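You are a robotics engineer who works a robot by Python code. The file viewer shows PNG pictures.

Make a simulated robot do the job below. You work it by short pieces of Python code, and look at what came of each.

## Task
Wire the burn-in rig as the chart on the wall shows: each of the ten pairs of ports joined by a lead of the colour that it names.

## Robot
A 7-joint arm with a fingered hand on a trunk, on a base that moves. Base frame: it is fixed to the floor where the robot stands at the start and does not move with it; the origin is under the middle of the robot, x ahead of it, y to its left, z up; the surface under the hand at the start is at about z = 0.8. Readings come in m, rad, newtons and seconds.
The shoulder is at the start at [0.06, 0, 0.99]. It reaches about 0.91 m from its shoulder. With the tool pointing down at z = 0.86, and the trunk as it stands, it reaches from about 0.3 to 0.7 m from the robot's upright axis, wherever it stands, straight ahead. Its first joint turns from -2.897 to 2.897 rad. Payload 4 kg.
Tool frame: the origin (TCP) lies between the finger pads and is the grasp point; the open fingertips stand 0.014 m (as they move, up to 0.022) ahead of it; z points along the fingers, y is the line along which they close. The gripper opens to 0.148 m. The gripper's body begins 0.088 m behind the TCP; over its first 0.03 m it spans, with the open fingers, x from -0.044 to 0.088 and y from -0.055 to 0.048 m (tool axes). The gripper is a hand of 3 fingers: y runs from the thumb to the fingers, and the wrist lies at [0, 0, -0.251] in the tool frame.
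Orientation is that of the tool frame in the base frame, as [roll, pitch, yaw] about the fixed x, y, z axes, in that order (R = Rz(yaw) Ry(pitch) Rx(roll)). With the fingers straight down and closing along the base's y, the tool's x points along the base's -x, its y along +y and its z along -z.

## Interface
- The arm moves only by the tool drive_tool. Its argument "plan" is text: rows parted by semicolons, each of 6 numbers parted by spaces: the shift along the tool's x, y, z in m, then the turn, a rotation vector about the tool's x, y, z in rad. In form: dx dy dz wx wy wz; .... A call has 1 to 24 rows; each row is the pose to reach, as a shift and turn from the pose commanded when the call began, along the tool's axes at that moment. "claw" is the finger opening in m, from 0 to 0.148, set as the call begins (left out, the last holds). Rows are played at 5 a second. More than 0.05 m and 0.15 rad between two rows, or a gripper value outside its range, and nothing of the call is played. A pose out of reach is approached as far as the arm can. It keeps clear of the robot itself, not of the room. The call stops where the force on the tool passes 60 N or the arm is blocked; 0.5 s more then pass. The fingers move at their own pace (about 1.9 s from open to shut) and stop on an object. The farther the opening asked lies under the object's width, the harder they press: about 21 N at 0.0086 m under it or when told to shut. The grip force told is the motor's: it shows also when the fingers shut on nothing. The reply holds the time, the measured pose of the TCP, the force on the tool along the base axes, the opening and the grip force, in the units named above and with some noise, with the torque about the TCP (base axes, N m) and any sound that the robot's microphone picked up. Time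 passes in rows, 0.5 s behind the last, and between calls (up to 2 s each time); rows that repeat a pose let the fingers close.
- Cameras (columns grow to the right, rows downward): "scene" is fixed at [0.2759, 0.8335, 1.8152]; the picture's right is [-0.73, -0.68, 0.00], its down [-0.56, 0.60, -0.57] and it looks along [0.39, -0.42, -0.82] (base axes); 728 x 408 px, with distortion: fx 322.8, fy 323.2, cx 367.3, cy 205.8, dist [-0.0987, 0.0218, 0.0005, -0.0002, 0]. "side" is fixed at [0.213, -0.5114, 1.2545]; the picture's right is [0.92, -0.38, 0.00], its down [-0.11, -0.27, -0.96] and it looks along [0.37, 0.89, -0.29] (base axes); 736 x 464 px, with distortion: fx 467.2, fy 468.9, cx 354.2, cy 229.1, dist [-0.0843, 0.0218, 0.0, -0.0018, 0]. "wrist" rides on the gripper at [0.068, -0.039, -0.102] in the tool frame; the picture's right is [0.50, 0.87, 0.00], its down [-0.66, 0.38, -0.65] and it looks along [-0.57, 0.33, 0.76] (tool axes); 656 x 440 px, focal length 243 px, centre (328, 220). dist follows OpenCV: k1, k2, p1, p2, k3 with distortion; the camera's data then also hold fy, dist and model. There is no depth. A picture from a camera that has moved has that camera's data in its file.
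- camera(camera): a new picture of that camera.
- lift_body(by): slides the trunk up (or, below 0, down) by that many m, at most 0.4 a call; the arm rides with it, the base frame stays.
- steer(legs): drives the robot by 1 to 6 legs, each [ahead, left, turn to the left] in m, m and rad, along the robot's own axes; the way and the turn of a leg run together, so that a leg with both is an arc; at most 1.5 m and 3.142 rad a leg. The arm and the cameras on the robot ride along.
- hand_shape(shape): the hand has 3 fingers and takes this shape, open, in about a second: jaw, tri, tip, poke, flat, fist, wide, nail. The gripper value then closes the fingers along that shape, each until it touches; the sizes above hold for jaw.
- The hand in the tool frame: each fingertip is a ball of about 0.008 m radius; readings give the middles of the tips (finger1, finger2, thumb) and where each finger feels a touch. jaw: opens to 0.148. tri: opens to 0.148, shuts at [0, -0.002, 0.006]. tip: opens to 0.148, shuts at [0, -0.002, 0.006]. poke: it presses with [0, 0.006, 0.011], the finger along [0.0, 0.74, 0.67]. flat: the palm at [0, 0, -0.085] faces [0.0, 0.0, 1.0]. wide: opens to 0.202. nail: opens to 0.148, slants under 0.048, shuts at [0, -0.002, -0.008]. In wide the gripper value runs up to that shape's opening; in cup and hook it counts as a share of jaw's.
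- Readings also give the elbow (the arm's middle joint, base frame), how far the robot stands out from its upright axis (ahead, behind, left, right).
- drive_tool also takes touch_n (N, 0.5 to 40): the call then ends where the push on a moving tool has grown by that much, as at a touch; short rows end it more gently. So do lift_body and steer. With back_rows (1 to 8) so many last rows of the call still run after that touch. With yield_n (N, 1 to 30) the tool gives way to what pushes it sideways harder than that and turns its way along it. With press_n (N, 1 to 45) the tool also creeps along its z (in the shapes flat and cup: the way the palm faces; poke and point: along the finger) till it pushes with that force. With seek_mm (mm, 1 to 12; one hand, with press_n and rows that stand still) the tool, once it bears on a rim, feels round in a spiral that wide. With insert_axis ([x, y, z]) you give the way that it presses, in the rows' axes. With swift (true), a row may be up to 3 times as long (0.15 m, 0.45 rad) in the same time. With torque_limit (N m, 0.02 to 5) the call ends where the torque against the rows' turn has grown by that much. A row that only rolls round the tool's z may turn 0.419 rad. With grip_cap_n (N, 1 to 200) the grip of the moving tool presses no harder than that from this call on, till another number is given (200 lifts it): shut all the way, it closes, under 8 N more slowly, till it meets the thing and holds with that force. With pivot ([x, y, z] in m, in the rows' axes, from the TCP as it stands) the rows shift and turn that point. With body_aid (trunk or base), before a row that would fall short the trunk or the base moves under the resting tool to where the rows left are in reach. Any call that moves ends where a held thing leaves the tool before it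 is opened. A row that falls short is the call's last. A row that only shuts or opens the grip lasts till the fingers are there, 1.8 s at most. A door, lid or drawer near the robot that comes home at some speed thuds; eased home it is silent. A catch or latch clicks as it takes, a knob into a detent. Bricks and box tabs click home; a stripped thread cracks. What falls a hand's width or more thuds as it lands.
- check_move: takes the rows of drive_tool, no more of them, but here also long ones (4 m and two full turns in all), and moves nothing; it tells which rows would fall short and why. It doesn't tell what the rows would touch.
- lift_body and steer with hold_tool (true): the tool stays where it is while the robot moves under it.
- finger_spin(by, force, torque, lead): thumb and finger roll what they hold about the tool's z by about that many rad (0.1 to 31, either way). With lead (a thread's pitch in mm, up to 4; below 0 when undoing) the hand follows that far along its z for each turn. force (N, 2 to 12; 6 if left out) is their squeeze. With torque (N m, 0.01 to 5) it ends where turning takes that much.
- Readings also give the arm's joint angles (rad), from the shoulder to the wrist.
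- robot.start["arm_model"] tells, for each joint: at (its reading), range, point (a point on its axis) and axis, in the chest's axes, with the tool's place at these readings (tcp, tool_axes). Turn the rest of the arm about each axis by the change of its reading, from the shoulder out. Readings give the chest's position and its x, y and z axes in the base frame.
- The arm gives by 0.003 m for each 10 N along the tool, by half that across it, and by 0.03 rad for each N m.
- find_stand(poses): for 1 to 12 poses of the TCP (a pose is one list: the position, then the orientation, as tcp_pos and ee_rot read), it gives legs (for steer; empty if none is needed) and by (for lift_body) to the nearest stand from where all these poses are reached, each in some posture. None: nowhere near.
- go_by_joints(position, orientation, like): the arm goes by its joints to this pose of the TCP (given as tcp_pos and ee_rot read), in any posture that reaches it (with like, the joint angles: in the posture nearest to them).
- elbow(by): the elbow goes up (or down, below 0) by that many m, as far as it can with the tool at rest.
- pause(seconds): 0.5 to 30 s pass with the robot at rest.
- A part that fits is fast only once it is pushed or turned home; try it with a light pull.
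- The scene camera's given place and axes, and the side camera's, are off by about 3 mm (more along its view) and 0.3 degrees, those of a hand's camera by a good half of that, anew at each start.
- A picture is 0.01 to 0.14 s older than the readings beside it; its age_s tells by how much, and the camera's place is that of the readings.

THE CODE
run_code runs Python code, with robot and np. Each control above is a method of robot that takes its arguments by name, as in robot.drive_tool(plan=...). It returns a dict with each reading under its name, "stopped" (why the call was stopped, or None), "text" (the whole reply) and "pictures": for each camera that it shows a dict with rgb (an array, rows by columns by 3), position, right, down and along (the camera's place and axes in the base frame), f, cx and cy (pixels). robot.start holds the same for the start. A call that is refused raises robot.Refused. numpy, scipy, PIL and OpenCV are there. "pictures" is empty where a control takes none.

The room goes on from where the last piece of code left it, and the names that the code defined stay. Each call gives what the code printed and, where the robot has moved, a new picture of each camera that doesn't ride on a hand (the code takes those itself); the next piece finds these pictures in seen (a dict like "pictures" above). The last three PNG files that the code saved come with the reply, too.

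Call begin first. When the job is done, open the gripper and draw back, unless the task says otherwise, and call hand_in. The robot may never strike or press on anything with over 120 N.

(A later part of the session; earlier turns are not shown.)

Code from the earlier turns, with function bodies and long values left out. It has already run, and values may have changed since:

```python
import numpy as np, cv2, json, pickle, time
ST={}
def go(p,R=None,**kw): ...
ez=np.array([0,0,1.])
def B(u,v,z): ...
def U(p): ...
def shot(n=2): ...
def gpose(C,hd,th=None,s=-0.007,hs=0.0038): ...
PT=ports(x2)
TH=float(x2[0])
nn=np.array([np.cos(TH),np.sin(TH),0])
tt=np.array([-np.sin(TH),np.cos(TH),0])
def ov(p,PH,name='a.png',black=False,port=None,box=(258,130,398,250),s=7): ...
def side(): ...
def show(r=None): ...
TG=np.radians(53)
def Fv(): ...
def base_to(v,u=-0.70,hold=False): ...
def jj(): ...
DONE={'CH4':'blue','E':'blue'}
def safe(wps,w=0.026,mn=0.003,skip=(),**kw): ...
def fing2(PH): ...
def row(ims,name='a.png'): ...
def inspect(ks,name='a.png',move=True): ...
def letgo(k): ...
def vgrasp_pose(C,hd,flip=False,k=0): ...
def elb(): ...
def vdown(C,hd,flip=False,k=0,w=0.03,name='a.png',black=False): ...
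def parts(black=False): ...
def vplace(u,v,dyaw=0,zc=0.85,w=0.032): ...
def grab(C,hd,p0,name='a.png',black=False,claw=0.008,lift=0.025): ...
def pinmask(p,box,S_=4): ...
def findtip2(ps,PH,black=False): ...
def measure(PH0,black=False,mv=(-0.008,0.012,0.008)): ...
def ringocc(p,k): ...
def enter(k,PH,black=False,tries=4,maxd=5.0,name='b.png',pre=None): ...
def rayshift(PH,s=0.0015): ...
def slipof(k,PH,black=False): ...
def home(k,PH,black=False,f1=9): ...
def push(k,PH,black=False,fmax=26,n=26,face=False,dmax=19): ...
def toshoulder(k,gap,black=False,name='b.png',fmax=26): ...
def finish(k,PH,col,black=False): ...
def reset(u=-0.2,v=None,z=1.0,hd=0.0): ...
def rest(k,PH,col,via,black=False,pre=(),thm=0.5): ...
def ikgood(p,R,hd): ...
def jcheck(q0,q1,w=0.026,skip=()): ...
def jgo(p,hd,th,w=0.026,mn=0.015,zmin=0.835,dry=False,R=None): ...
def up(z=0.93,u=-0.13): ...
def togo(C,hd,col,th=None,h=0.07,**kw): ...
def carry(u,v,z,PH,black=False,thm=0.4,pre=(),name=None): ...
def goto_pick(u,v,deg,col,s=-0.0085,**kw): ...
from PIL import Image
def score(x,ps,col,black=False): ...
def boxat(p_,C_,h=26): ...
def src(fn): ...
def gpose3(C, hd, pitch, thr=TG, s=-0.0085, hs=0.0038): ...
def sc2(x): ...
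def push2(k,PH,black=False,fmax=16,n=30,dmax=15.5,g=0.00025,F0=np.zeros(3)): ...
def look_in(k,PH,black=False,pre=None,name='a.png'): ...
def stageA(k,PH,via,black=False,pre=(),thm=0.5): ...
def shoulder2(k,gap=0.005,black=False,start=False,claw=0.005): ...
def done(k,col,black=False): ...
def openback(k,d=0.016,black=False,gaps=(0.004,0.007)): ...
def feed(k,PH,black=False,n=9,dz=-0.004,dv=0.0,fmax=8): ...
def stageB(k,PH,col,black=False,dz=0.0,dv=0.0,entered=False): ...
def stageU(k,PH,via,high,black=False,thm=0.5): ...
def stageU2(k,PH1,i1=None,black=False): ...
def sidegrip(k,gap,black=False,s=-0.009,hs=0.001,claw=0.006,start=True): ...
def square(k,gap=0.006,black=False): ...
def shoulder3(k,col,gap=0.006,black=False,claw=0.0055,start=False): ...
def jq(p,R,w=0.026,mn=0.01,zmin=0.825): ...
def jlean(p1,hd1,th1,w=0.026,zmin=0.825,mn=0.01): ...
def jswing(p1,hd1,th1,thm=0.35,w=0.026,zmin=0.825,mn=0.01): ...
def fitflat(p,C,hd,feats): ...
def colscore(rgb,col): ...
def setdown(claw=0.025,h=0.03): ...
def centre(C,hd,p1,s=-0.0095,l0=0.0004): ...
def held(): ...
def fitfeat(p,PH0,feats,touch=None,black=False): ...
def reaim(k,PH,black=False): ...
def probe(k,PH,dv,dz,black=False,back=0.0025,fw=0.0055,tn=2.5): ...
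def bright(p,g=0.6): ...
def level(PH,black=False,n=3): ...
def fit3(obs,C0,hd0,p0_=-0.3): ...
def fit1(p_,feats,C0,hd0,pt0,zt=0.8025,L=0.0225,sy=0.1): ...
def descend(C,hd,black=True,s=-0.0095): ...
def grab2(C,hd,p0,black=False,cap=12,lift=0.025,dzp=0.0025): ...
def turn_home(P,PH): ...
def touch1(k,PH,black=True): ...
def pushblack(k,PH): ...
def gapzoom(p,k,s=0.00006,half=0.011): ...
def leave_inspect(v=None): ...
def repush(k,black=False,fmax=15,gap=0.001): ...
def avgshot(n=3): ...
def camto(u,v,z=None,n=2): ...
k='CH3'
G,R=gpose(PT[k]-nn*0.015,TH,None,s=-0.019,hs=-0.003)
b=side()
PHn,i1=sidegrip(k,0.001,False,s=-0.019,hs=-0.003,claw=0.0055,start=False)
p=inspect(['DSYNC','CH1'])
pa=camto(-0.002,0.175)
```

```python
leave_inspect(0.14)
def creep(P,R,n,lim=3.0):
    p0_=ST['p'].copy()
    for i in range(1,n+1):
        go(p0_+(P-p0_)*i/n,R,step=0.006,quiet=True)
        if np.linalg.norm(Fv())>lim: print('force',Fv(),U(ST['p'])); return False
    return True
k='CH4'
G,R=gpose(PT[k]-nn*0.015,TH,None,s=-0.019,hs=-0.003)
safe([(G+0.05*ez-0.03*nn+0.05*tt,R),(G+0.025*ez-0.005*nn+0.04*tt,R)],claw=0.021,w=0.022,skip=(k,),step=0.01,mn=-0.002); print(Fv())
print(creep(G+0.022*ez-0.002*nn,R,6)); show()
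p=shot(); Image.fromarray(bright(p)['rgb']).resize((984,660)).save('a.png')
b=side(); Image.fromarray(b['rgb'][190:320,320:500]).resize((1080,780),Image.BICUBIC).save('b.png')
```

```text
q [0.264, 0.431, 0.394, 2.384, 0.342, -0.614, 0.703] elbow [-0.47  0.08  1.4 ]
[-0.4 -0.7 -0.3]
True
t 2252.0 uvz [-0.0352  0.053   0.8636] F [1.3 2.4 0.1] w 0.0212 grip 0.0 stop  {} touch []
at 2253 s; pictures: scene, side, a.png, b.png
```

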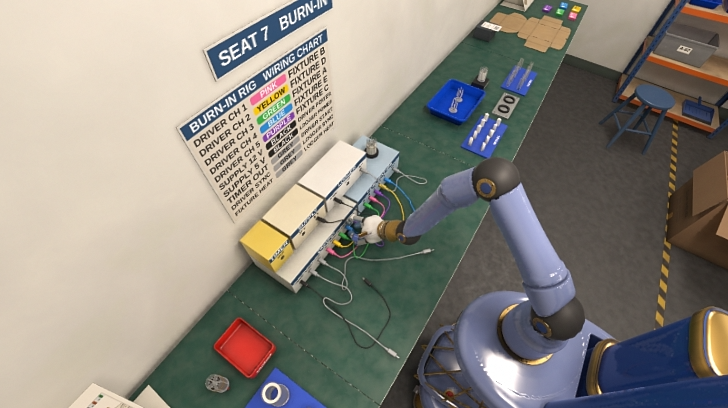

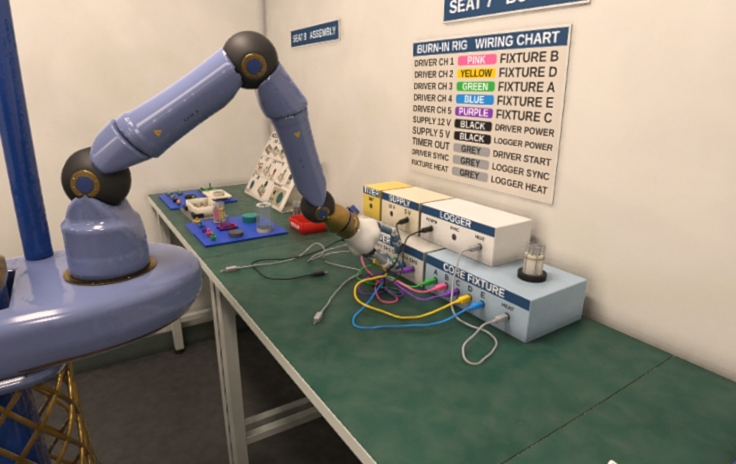

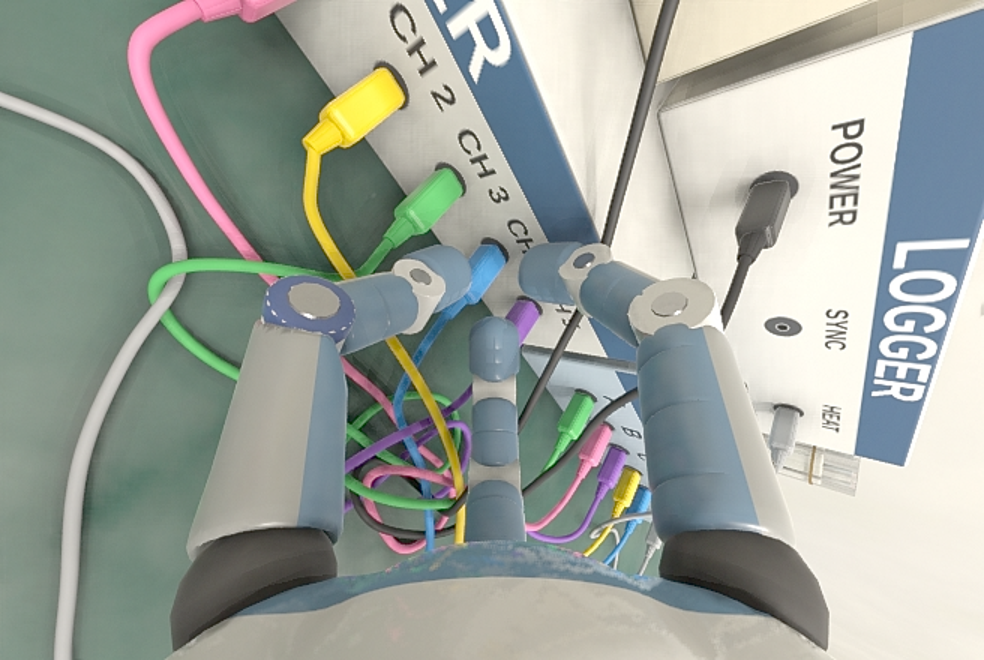

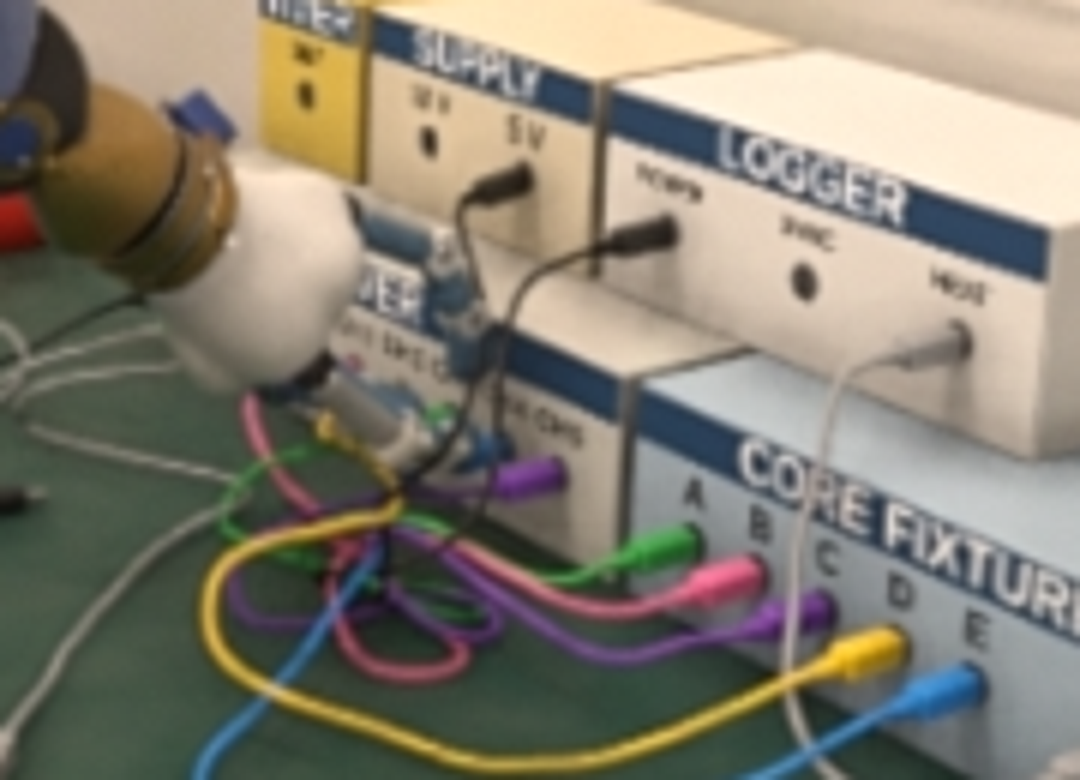

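```python
ok=creep(G+0.002*ez,R,4,lim=4.5); print(ok,Fv())
if ok:
    F0=Fv().copy()
    PHn,i1=sidegrip(k,0.001,False,s=-0.019,hs=-0.003,claw=0.0055,start=False)
    res=push2(k,PHn,False,fmax=12.5,dmax=17.5,F0=F0); fing2(PHn)
    p=shot(0); row([i1,ov(p,PHn,None,False,k,box=(268,140,388,250),s=4.5)],'b.png')
    letgo(k); show()
p=shot(); Image.fromarray(bright(p)['rgb']).resize((984,660)).save('a.png')
b=side(); Image.fromarray(b['rgb'][190:320,320:500]).resize((1080,780),Image.BICUBIC).save('c.png')
```

```text
True [0.9 0.8 2.5]
t 2259.1 uvz [-0.034   0.0515  0.8426] F [-0.3  1.3  2.6] w 0.0213 grip 0.0 stop  {} touch []
w 0.0116 grip 5.3 F [-3.4 -0.6  2.3] tips [[-11.2, 0.4, 11.6], [-19.5, -8.8, 0.5], [-18.7, 10.4, -1.2]] touch [[-7.2, 1.5, 3.9], [-15.7, -4.7, -2.1], [-17.5, 4.0, -1.7]]
force 12.7:-7,-0.1,0.7 | 12.9:-8,-0.2,0.7 | 12.4:-10,0.4,-0.3 | 12.4:-11,-0.5,0.1 | 13.1:-15,0.7,1.1 w 0.0122
w 0.0122 grip 4.8 F [-13.9   1.5   3.6] tips [[-12.7, 1.4, 10.1], [-20.8, -9.4, -1.4], [-18.7, 10.4, -1.2]] touch [[-6.1, 5.2, 2.6], [-14.9, -3.8, -5.2], [-14.7, 6.7, -1.7]]
t 2267.1 uvz [-0.0392  0.051   0.8436] F [1.3 1.3 1.5] w 0.0247 grip 0.1 stop  {} touch []
t 2268.3 uvz [-0.0496  0.05    0.8647] F [ 0.1 -0.  -0.2] w 0.0226 grip 0.0 stop  {} touch []
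t 2269.1 uvz [-0.07    0.0482  0.8837] F [-0.4 -0.3 -0.1] w 0.0222 grip 0.0 stop  {} touch []
at 2270 s; pictures: scene, side, b.png, a.png, c.png
```

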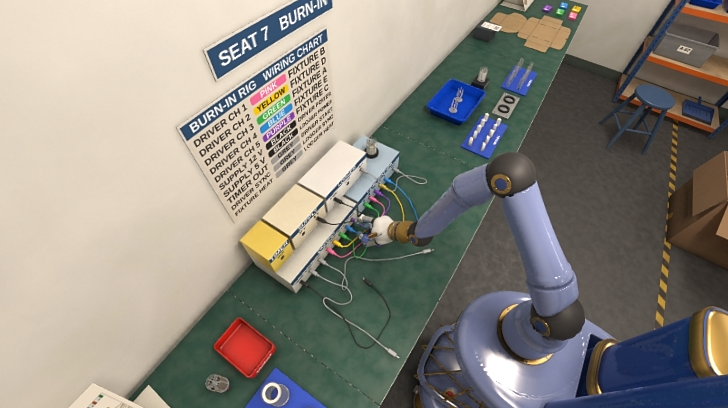

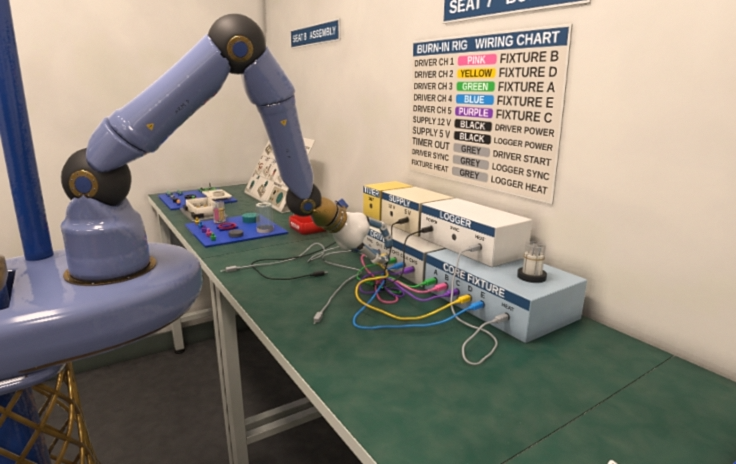

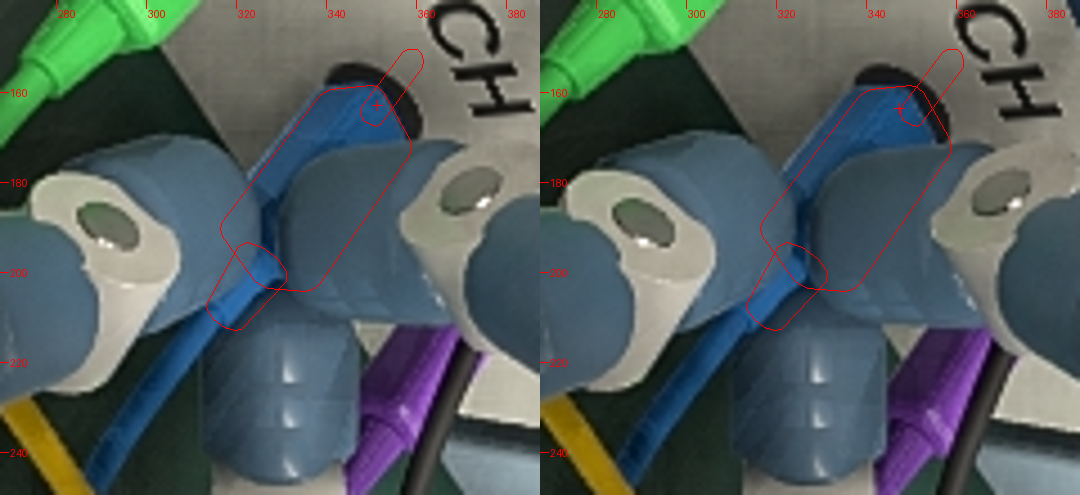

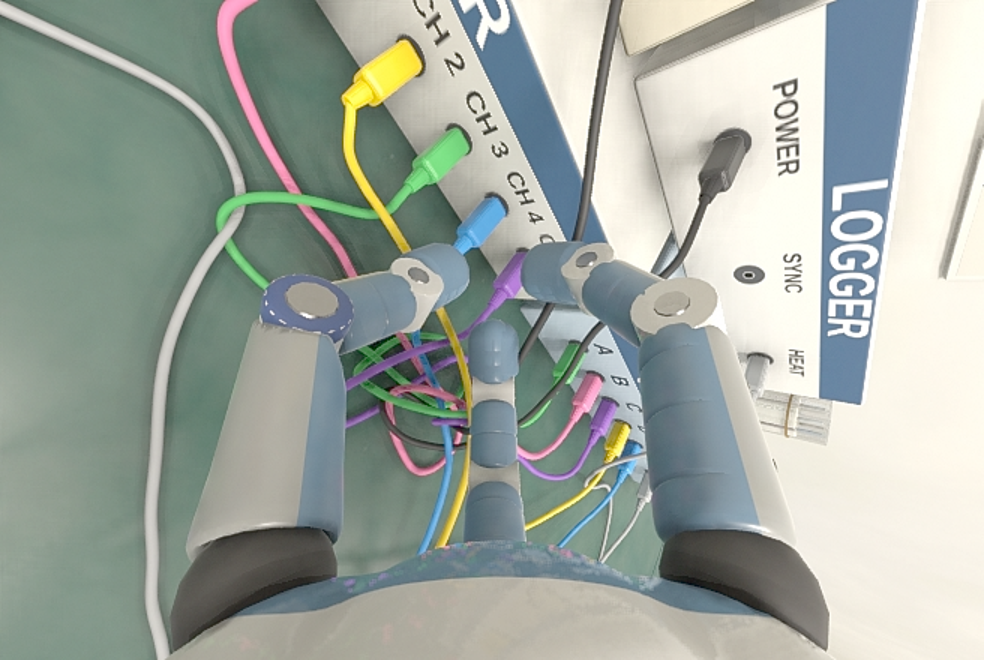

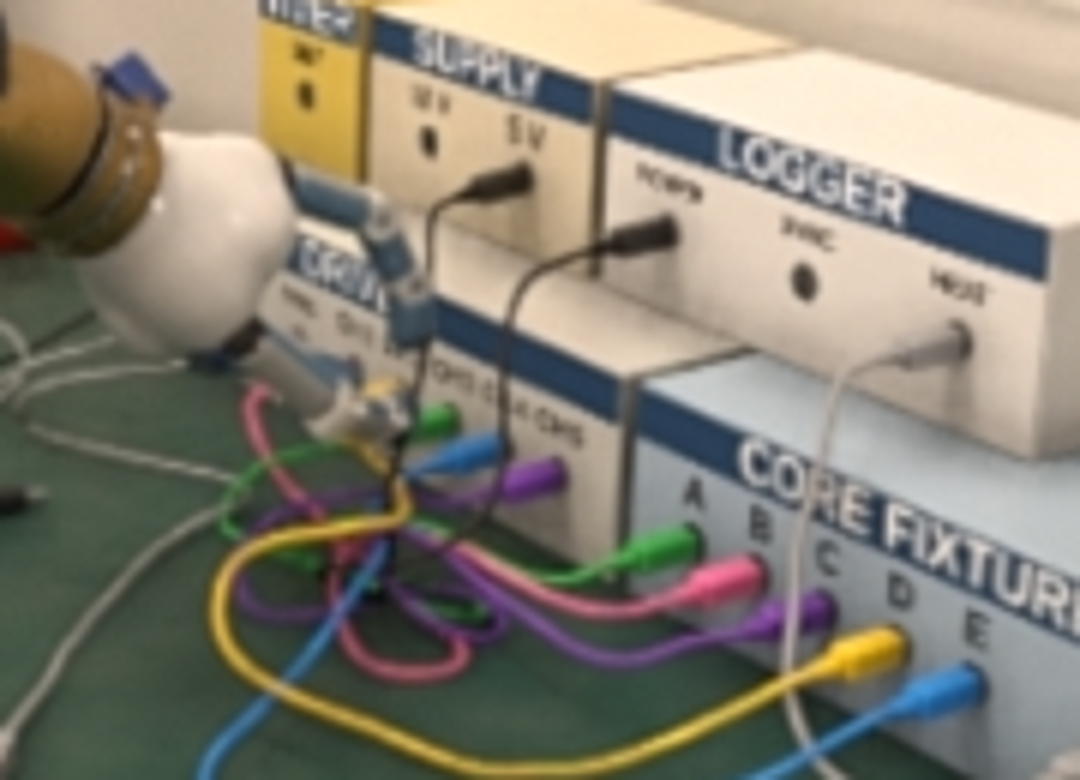

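```python
k='CH5'
G,R=gpose(PT[k]-nn*0.015,TH,None,s=-0.019,hs=-0.003)
safe([(B(-0.10,0.048,0.915),R),(B(-0.10,0.015,0.915),R),(G+0.055*ez-0.025*nn,R)],claw=0.021,w=0.022,skip=(k,),step=0.01,mn=-0.002); print(Fv())
print(creep(G+0.02*ez-0.003*nn,R,6)); show()
p=shot(); Image.fromarray(bright(p)['rgb']).resize((984,660)).save('a.png')
b=side(); Image.fromarray(b['rgb'][190:320,320:500]).resize((1080,780),Image.BICUBIC).save('b.png')
```

```text
[-0.  -0.3 -0.3]
True
t 2277.6 uvz [-0.0374  0.0177  0.8622] F [-0.2 -0.2  0. ] w 0.021 grip 0.1 stop  {} touch []
at 2278 s; pictures: scene, side, a.png, b.png
```

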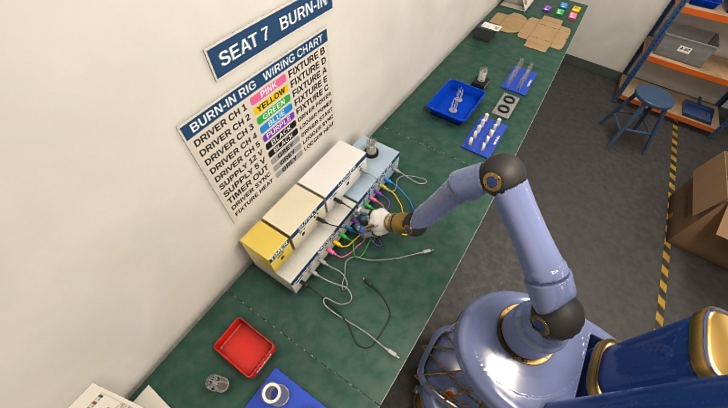

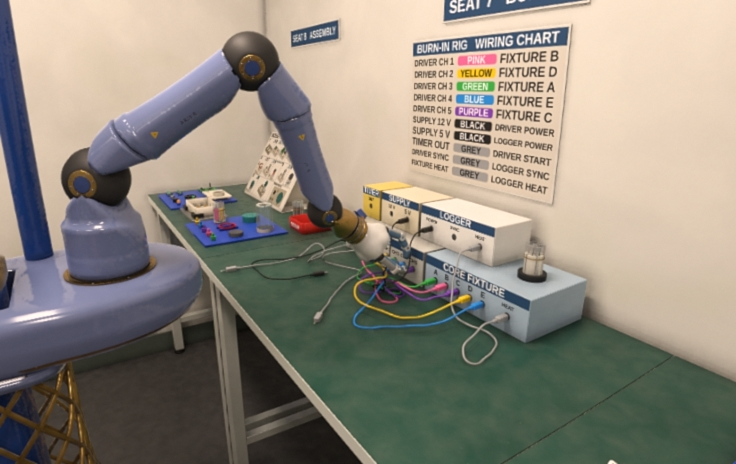

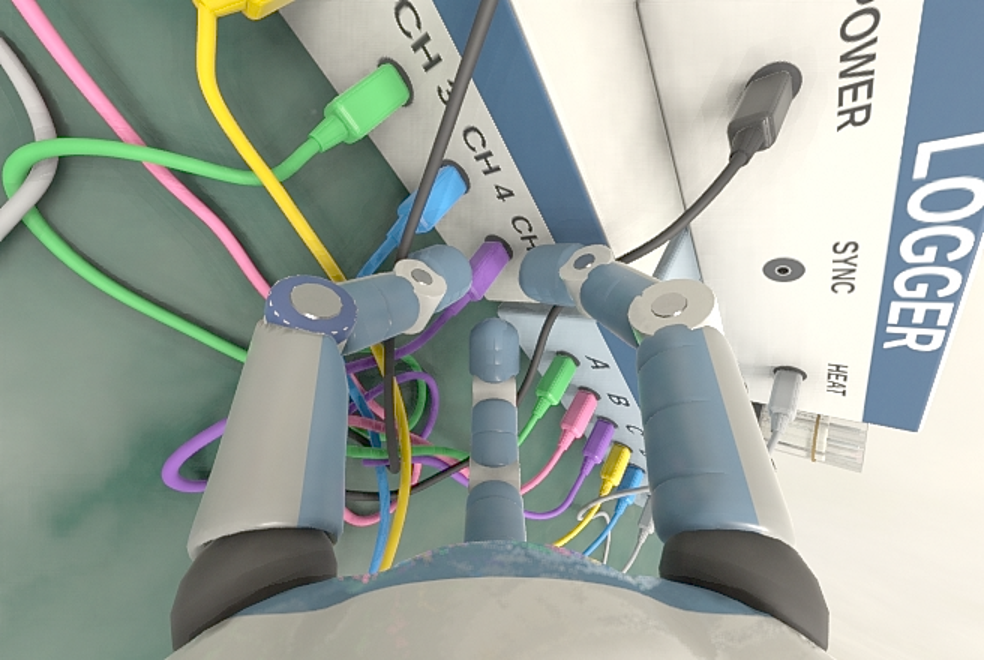

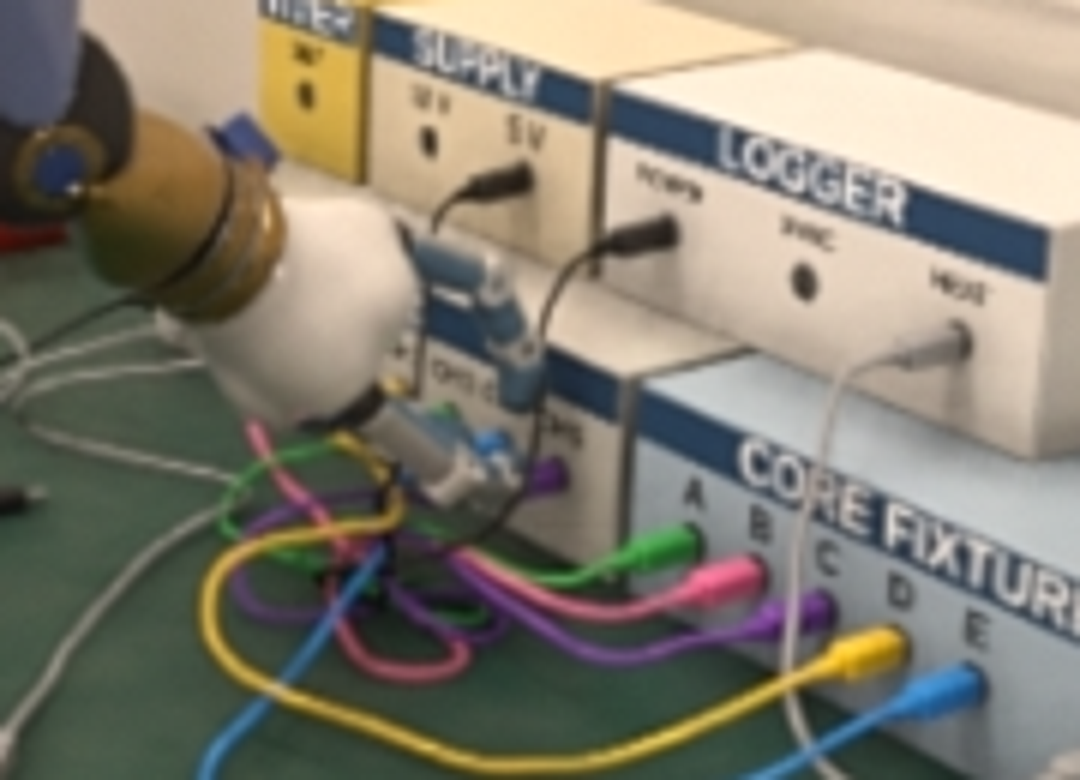

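```python
def finish_push(k,G,R,black=False,fmax=12.5):
    ok=creep(G+0.002*ez,R,4,lim=4.5); print(ok,Fv())
    if ok:
        F0=Fv().copy(); F0[0]=0
        PHn,i1=sidegrip(k,0.001,black,s=-0.019,hs=-0.003,claw=0.0055,start=False)
        res=push2(k,PHn,black,fmax=fmax,dmax=(15 if black else 17.5),F0=F0*0.6); fing2(PHn)
        p=shot(0); row([i1,ov(p,PHn,None,black,k,box=(268,140,388,250),s=4.5)],'b.png')
        letgo(k); show()
    p=shot(); Image.fromarray(bright(p)['rgb']).resize((984,660)).save('a.png')
finish_push(k,G,R)
b=side(); Image.fromarray(b['rgb'][190:320,320:500]).resize((1080,780),Image.BICUBIC).save('c.png')
```

```text
True [1.4 1.5 1.8]
t 2283.5 uvz [-0.0331  0.0151  0.8425] F [1.6 1.7 3.9] w 0.0203 grip 0.1 stop  {} touch []
w 0.0118 grip 4.7 F [0.3 1.8 3.4] tips [[-9.9, -0.4, 13.2], [-19.0, -10.6, 1.4], [-19.3, 9.9, 0.2]] touch [[-5.4, 2.5, 6.3], [-15.6, -4.2, 1.0], [-16.5, 3.1, -0.3]]
force 11.7:-1,-1.2,1.5 | 12.0:-3,0.5,2.2 | 12.2:-6,0.1,2.1 | 12.5:-5,-0.1,1.5 | 12.9:-8,1.1,1.0 | 13.1:-9,-0.2,0.5 | 13.4:-12,-0.5,2.1 | 13.7:-11,-0.1,-0.3 | 14.0:-14,0.8,1.3 w 0.0121
w 0.0121 grip 4.9 F [-14.4   1.7   2.4] tips [[-12.5, -1.4, 12.7], [-20.2, -9.8, 0.6], [-19.1, 10.1, -0.6]] touch [[-6.7, 3.7, 5.3], [-14.7, -6.2, -0.6], [-14.9, 6.1, -0.9]]
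t 2292.8 uvz [-0.0365  0.0138  0.8446] F [2.4 0.6 2.5] w 0.0231 grip 0.1 stop  {} touch []
t 2294.1 uvz [-0.0478  0.0119  0.8667] F [-0.6  0.3 -0.7] w 0.0227 grip 0.0 stop  {} touch []
t 2294.8 uvz [-0.0673  0.0119  0.8879] F [-0.4 -0.8 -0.5] w 0.0225 grip 0.0 stop  {} touch []
at 2295 s; pictures: scene, side, b.png, a.png, c.png
```

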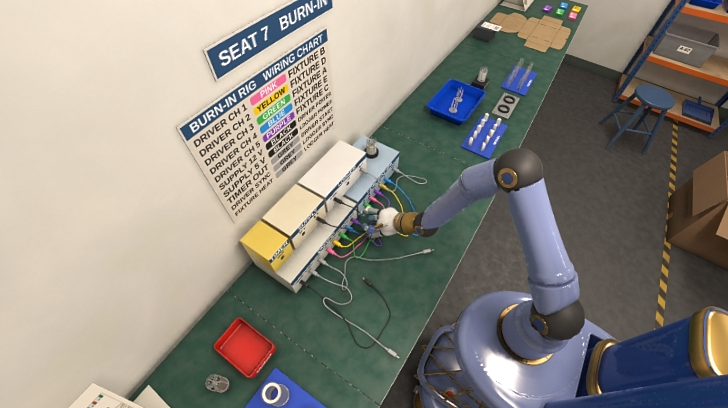

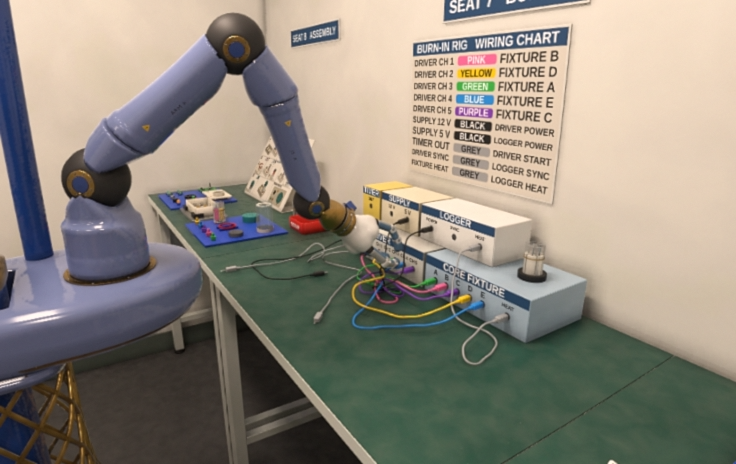

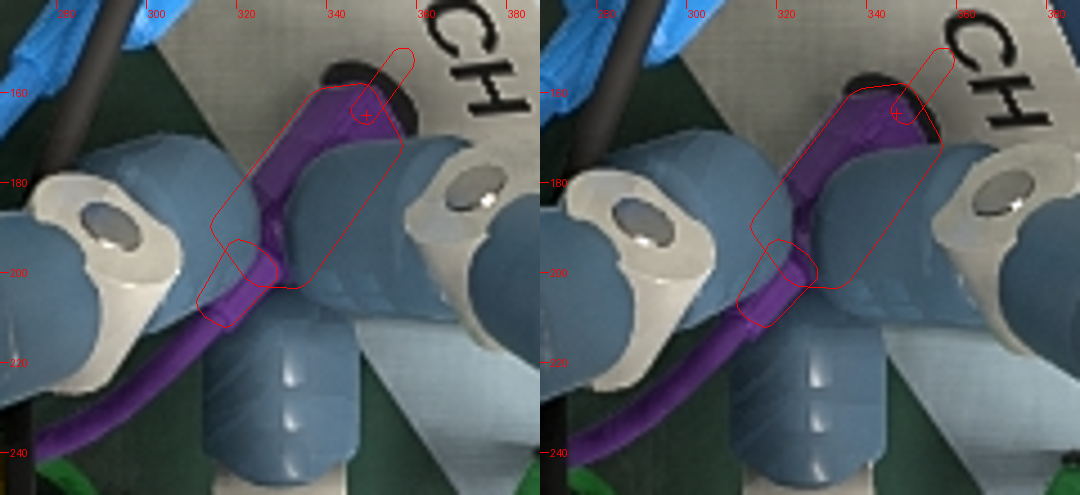

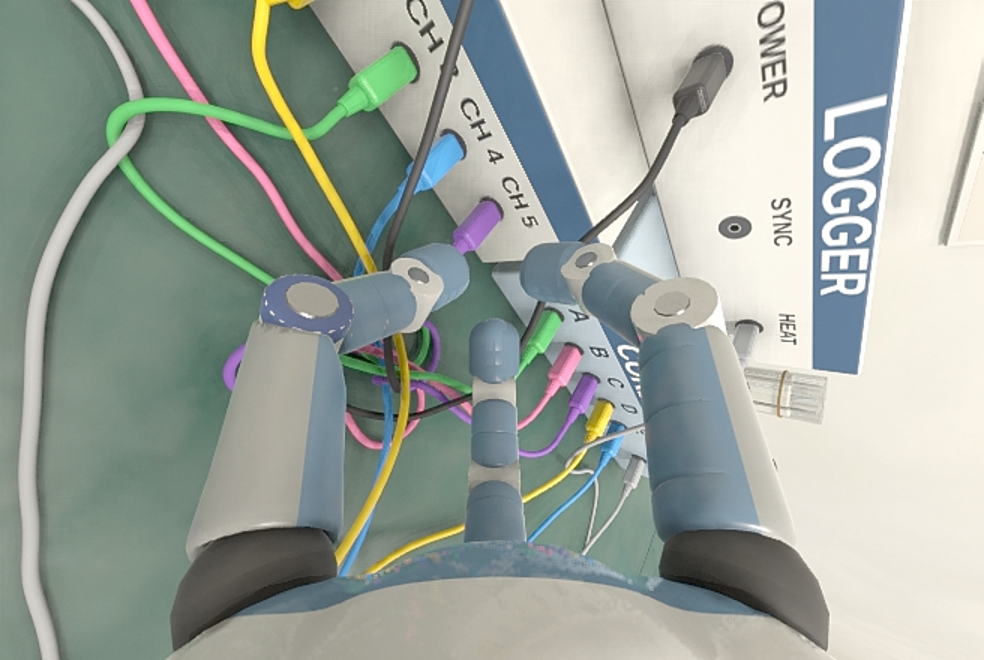

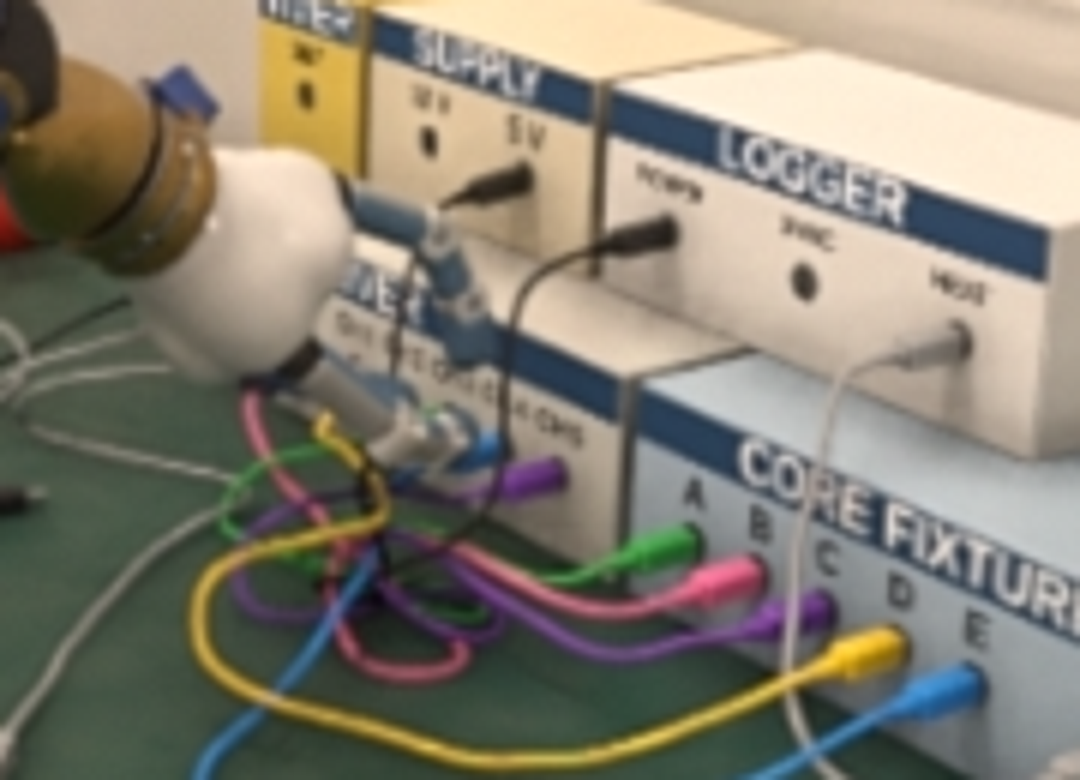

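```python
safe([(B(-0.12,0.012,0.93),ST['R']),(B(-0.13,0.02,0.97),ST['R'])],w=0.023); print(Fv())
base_to(-0.12)
jswing(B(-0.13,-0.085,0.97),TH,TG); jj()
p=inspect(['A','B']); pa=camto(-0.002,-0.095)
row([gapzoom(pa,kk,s=0.00007) for kk in ('CH4','CH5','A','B')],'a.png')
row([gapzoom(pa,kk,s=0.00007) for kk in ('C','D','E','FHEAT')],'b.png')
Image.fromarray(bright(pa)['rgb']).resize((1312,880)).save('c.png')
```

```text
[-0.7  0.   0. ]
base (array([-0.6981, -0.1164]), 0.165) None
q [-0.072, 0.372, 0.028, 2.382, 0.161, -0.543, 0.962] elbow [-0.49 -0.1   1.41]
cam [ 0.0013 -0.0851  0.9946]
cam [-0.0017 -0.0952  0.9934] [0.2 0.1 0.2]
at 2306 s; pictures: scene, side, a.png, b.png, c.png
```

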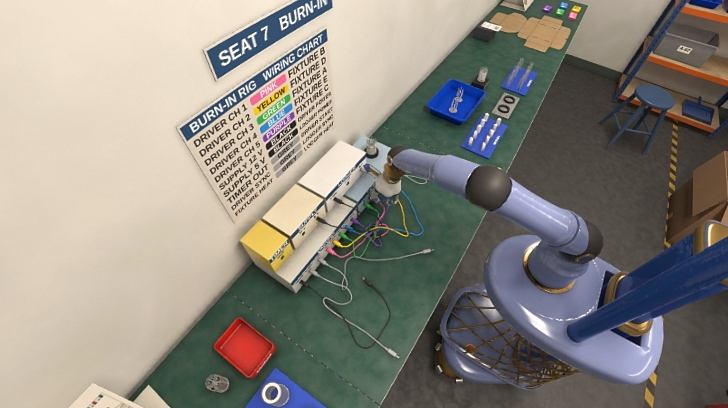

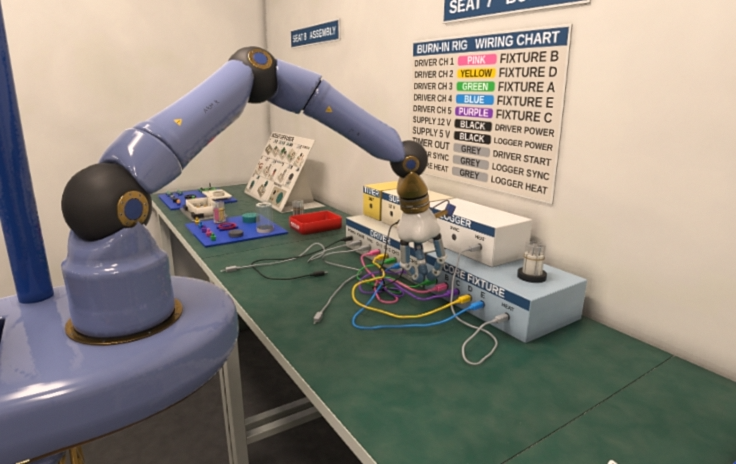

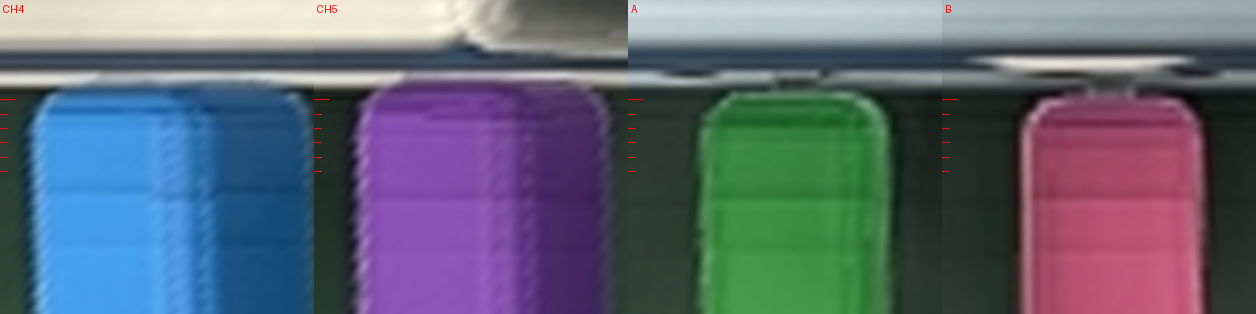

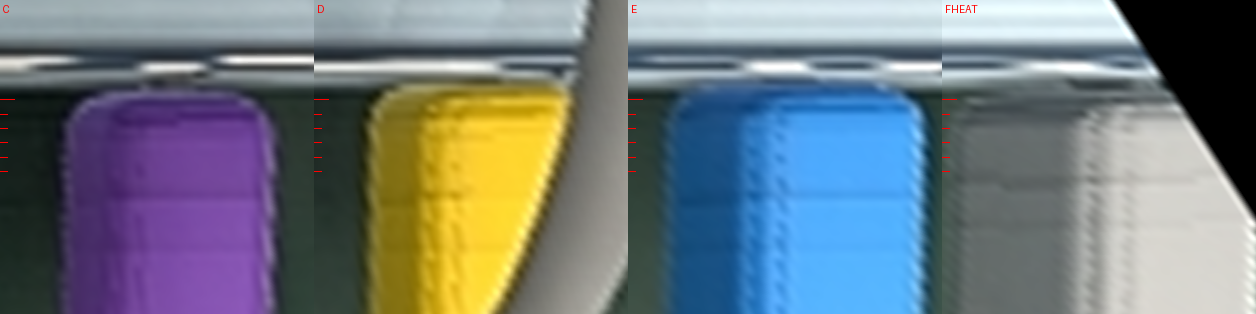

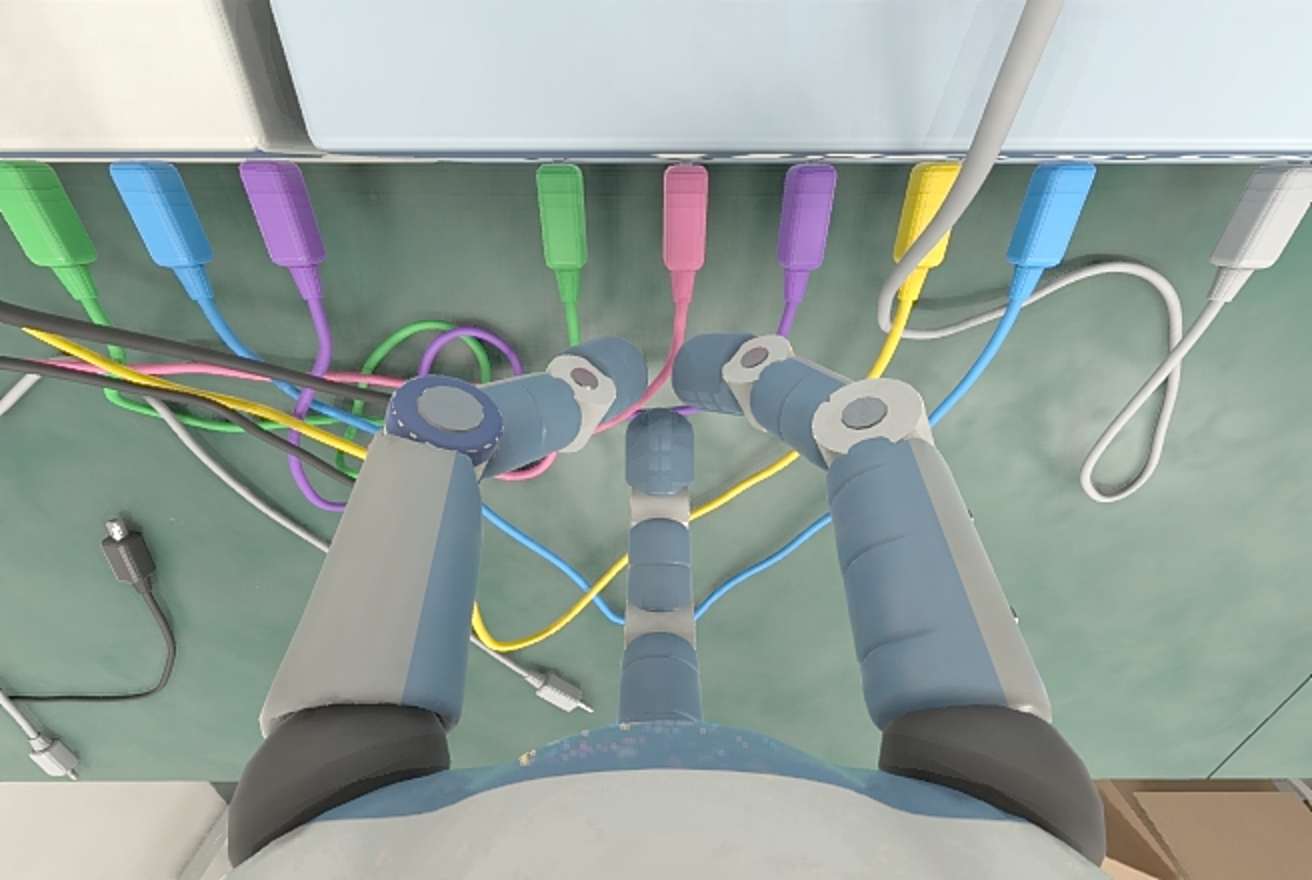

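```python
def over(k,dv=0.0,black=False):
    G,R=gpose(PT[k]-nn*0.015,TH,None,s=-0.019,hs=-0.003)
    safe([(G+0.055*ez-0.04*nn+dv*tt,R)],claw=0.021,w=0.022,skip=(k,),step=0.012,mn=-0.002)
    if dv: safe([(G+0.025*ez-0.008*nn+dv*tt,R)],w=0.022,skip=tuple(DONE),step=0.01,mn=-0.002)
    ok=creep(G+0.02*ez-0.003*nn,R,5); show(); assert ok
    return G,R
leave_inspect(-0.075)
G,R=over('A'); finish_push('A',G,R); i0=Image.open('b.png').copy()
G,R=over('B'); finish_push('B',G,R); i0.save('c.png')
```

```text
q [-0.031, 0.398, 0.108, 2.388, 0.246, -0.576, 0.892] elbow [-0.48 -0.1   1.4 ]
t 2315.7 uvz [-0.0357 -0.0674  0.862 ] F [ 0.1 -0.7  0.3] w 0.0205 grip 0.0 stop  {} touch []
True [0.5 0.5 1.9]
t 2320.5 uvz [-0.0348 -0.0669  0.8414] F [-0.6  0.6  1.8] w 0.0204 grip 0.1 stop  {} touch []
w 0.0077 grip 4.7 F [-1.5  0.3  1.9] tips [[-8.1, 0.3, 13.9], [-18.5, -10.6, -0.6], [-18.6, 10.2, -0.0]] touch [[-4.3, -0.5, 8.2], [-16.4, -4.4, 0.6], [-14.4, 6.0, -0.0]]
force 12.7:-3,0.3,0.5 | 12.9:-7,-1.6,2.1 | 11.9:-7,0.1,2.0 | 11.9:-6,0.1,0.7 | 12.0:-7,0.7,0.6 | 14.5:-9,0.0,0.9 | 14.8:-11,0.7,0.5 | 15.1:-13,-1.0,2.0 w 0.0075
w 0.0075 grip 4.9 F [-12.7  -0.7   3.1] tips [[-9.3, 0.0, 13.2], [-18.5, -8.8, -1.3], [-19.3, 10.6, -0.4]] touch [[-4.7, 1.1, 5.6], [-15.9, -5.3, -1.5], [-14.6, 6.2, -0.0]]
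t 2329.4 uvz [-0.0382 -0.0673  0.8443] F [1.3 0.8 0.1] w 0.0252 grip 0.1 stop  {} touch []
t 2330.5 uvz [-0.0479 -0.066   0.8656] F [0.2 0.1 0.3] w 0.0234 grip 0.2 stop  {} touch []
t 2331.4 uvz [-0.0683 -0.066   0.8867] F [-0.2  0.5 -0.7] w 0.0234 grip 0.2 stop  {} touch []
t 2337.7 uvz [-0.0368 -0.1032  0.8641] F [0.2 1.3 0.3] w 0.0208 grip 0.0 stop  {} touch []
True [-0.6 -0.1  0.9]
t 2342.7 uvz [-0.0344 -0.1032  0.843 ] F [ 0.5 -0.4  2.5] w 0.0207 grip 0.1 stop  {} touch []
w 0.0074 grip 4.7 F [-1.9 -0.3  1.7] tips [[-8.0, 1.1, 12.4], [-17.2, -10.6, -1.5], [-16.6, 9.6, -2.6]] touch [[-3.3, 3.4, 4.9], [-13.5, -5.7, -2.2], [-13.4, 6.1, -1.0]]
force 11.9:-5,-0.1,1.8 | 12.0:-3,0.3,3.3 | 12.3:-6,-1.7,1.6 | 12.3:-7,0.2,0.3 | 12.5:-8,0.4,1.2 | 12.9:-10,-0.1,0.4 | 13.9:-10,1.5,1.2 | 13.4:-9,-0.7,-0.7 | 13.9:-11,-0.3,0.4 | 14.3:-13,1.0,0.1 w 0.0091
w 0.0091 grip 5.2 F [-12.9   0.9   0.6] tips [[-9.4, -0.1, 10.0], [-18.6, -10.2, -3.4], [-17.9, 12.3, -3.0]] touch [[-4.3, 2.9, 4.5], [-15.0, -4.4, -2.8], [-15.5, 6.6, -2.7]]
t 2353.2 uvz [-0.0373 -0.1018  0.8449] F [1.2 1.2 0.6] w 0.024 grip 0.1 stop  {} touch []
t 2354.6 uvz [-0.0473 -0.105   0.8673] F [0.4 0.1 1. ] w 0.0235 grip 0.0 stop  {} touch []
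t 2355.5 uvz [-0.0664 -0.1029  0.8847] F [-0.2  0.2  0.1] w 0.0235 grip 0.1 stop  {} touch []
at 2356 s; pictures: scene, side, b.png, a.png, c.png
```

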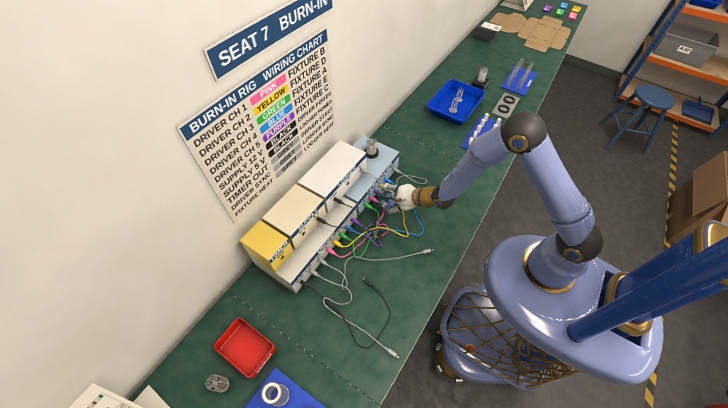

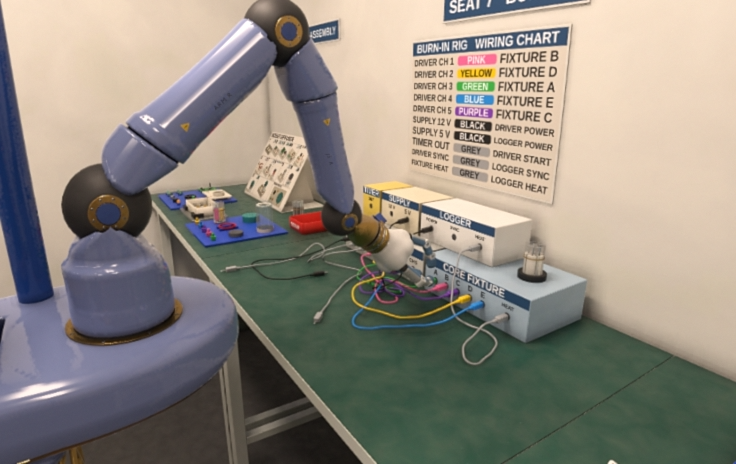

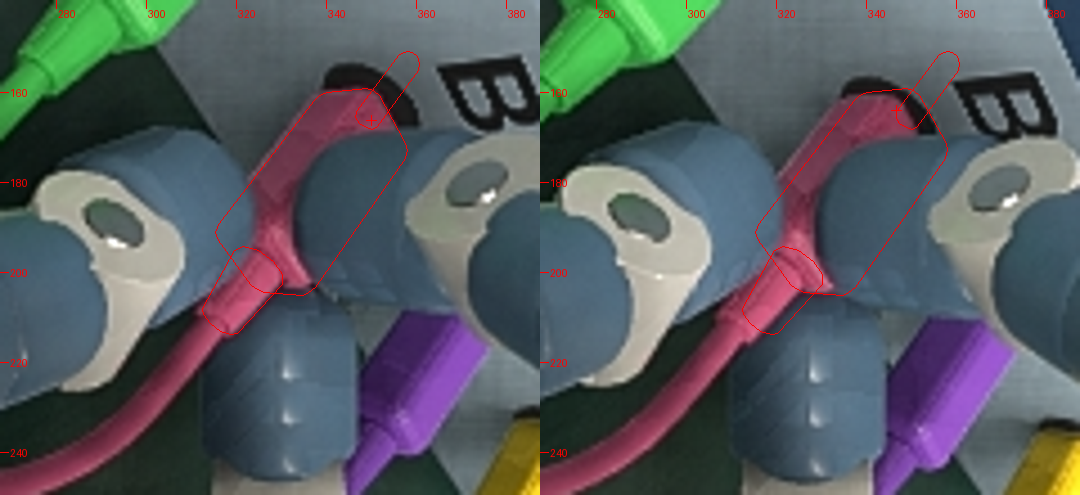

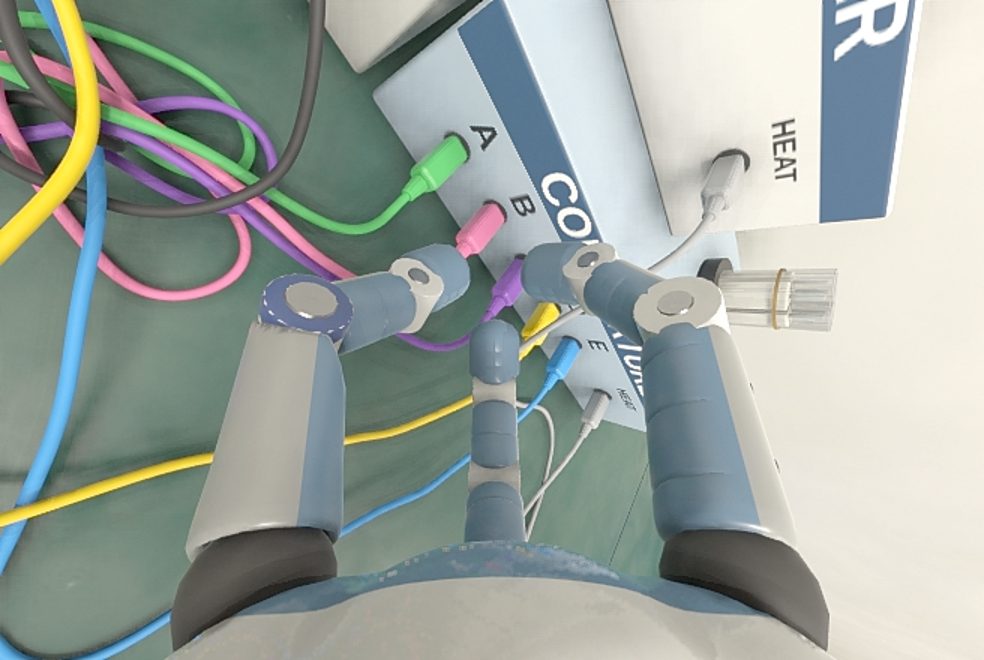

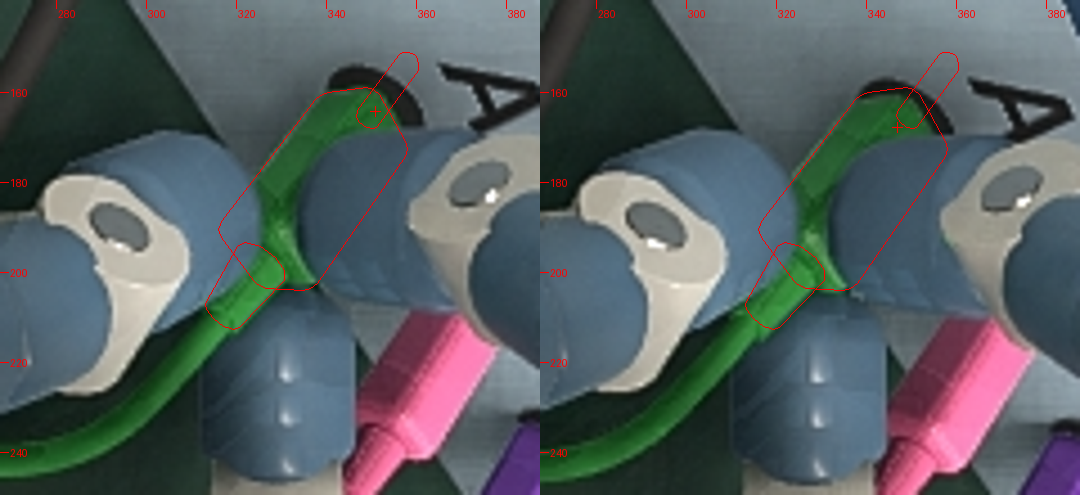

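```python
G,R=over('C',dv=0.022)
p=shot(); Image.fromarray(bright(p)['rgb']).resize((984,660)).save('a.png')
```

```text
t 2361.7 uvz [-0.036  -0.1376  0.8635] F [ 0.2 -0.4 -0.1] w 0.0211 grip 0.0 stop  {} touch []
at 2362 s; pictures: scene, side, a.png
```

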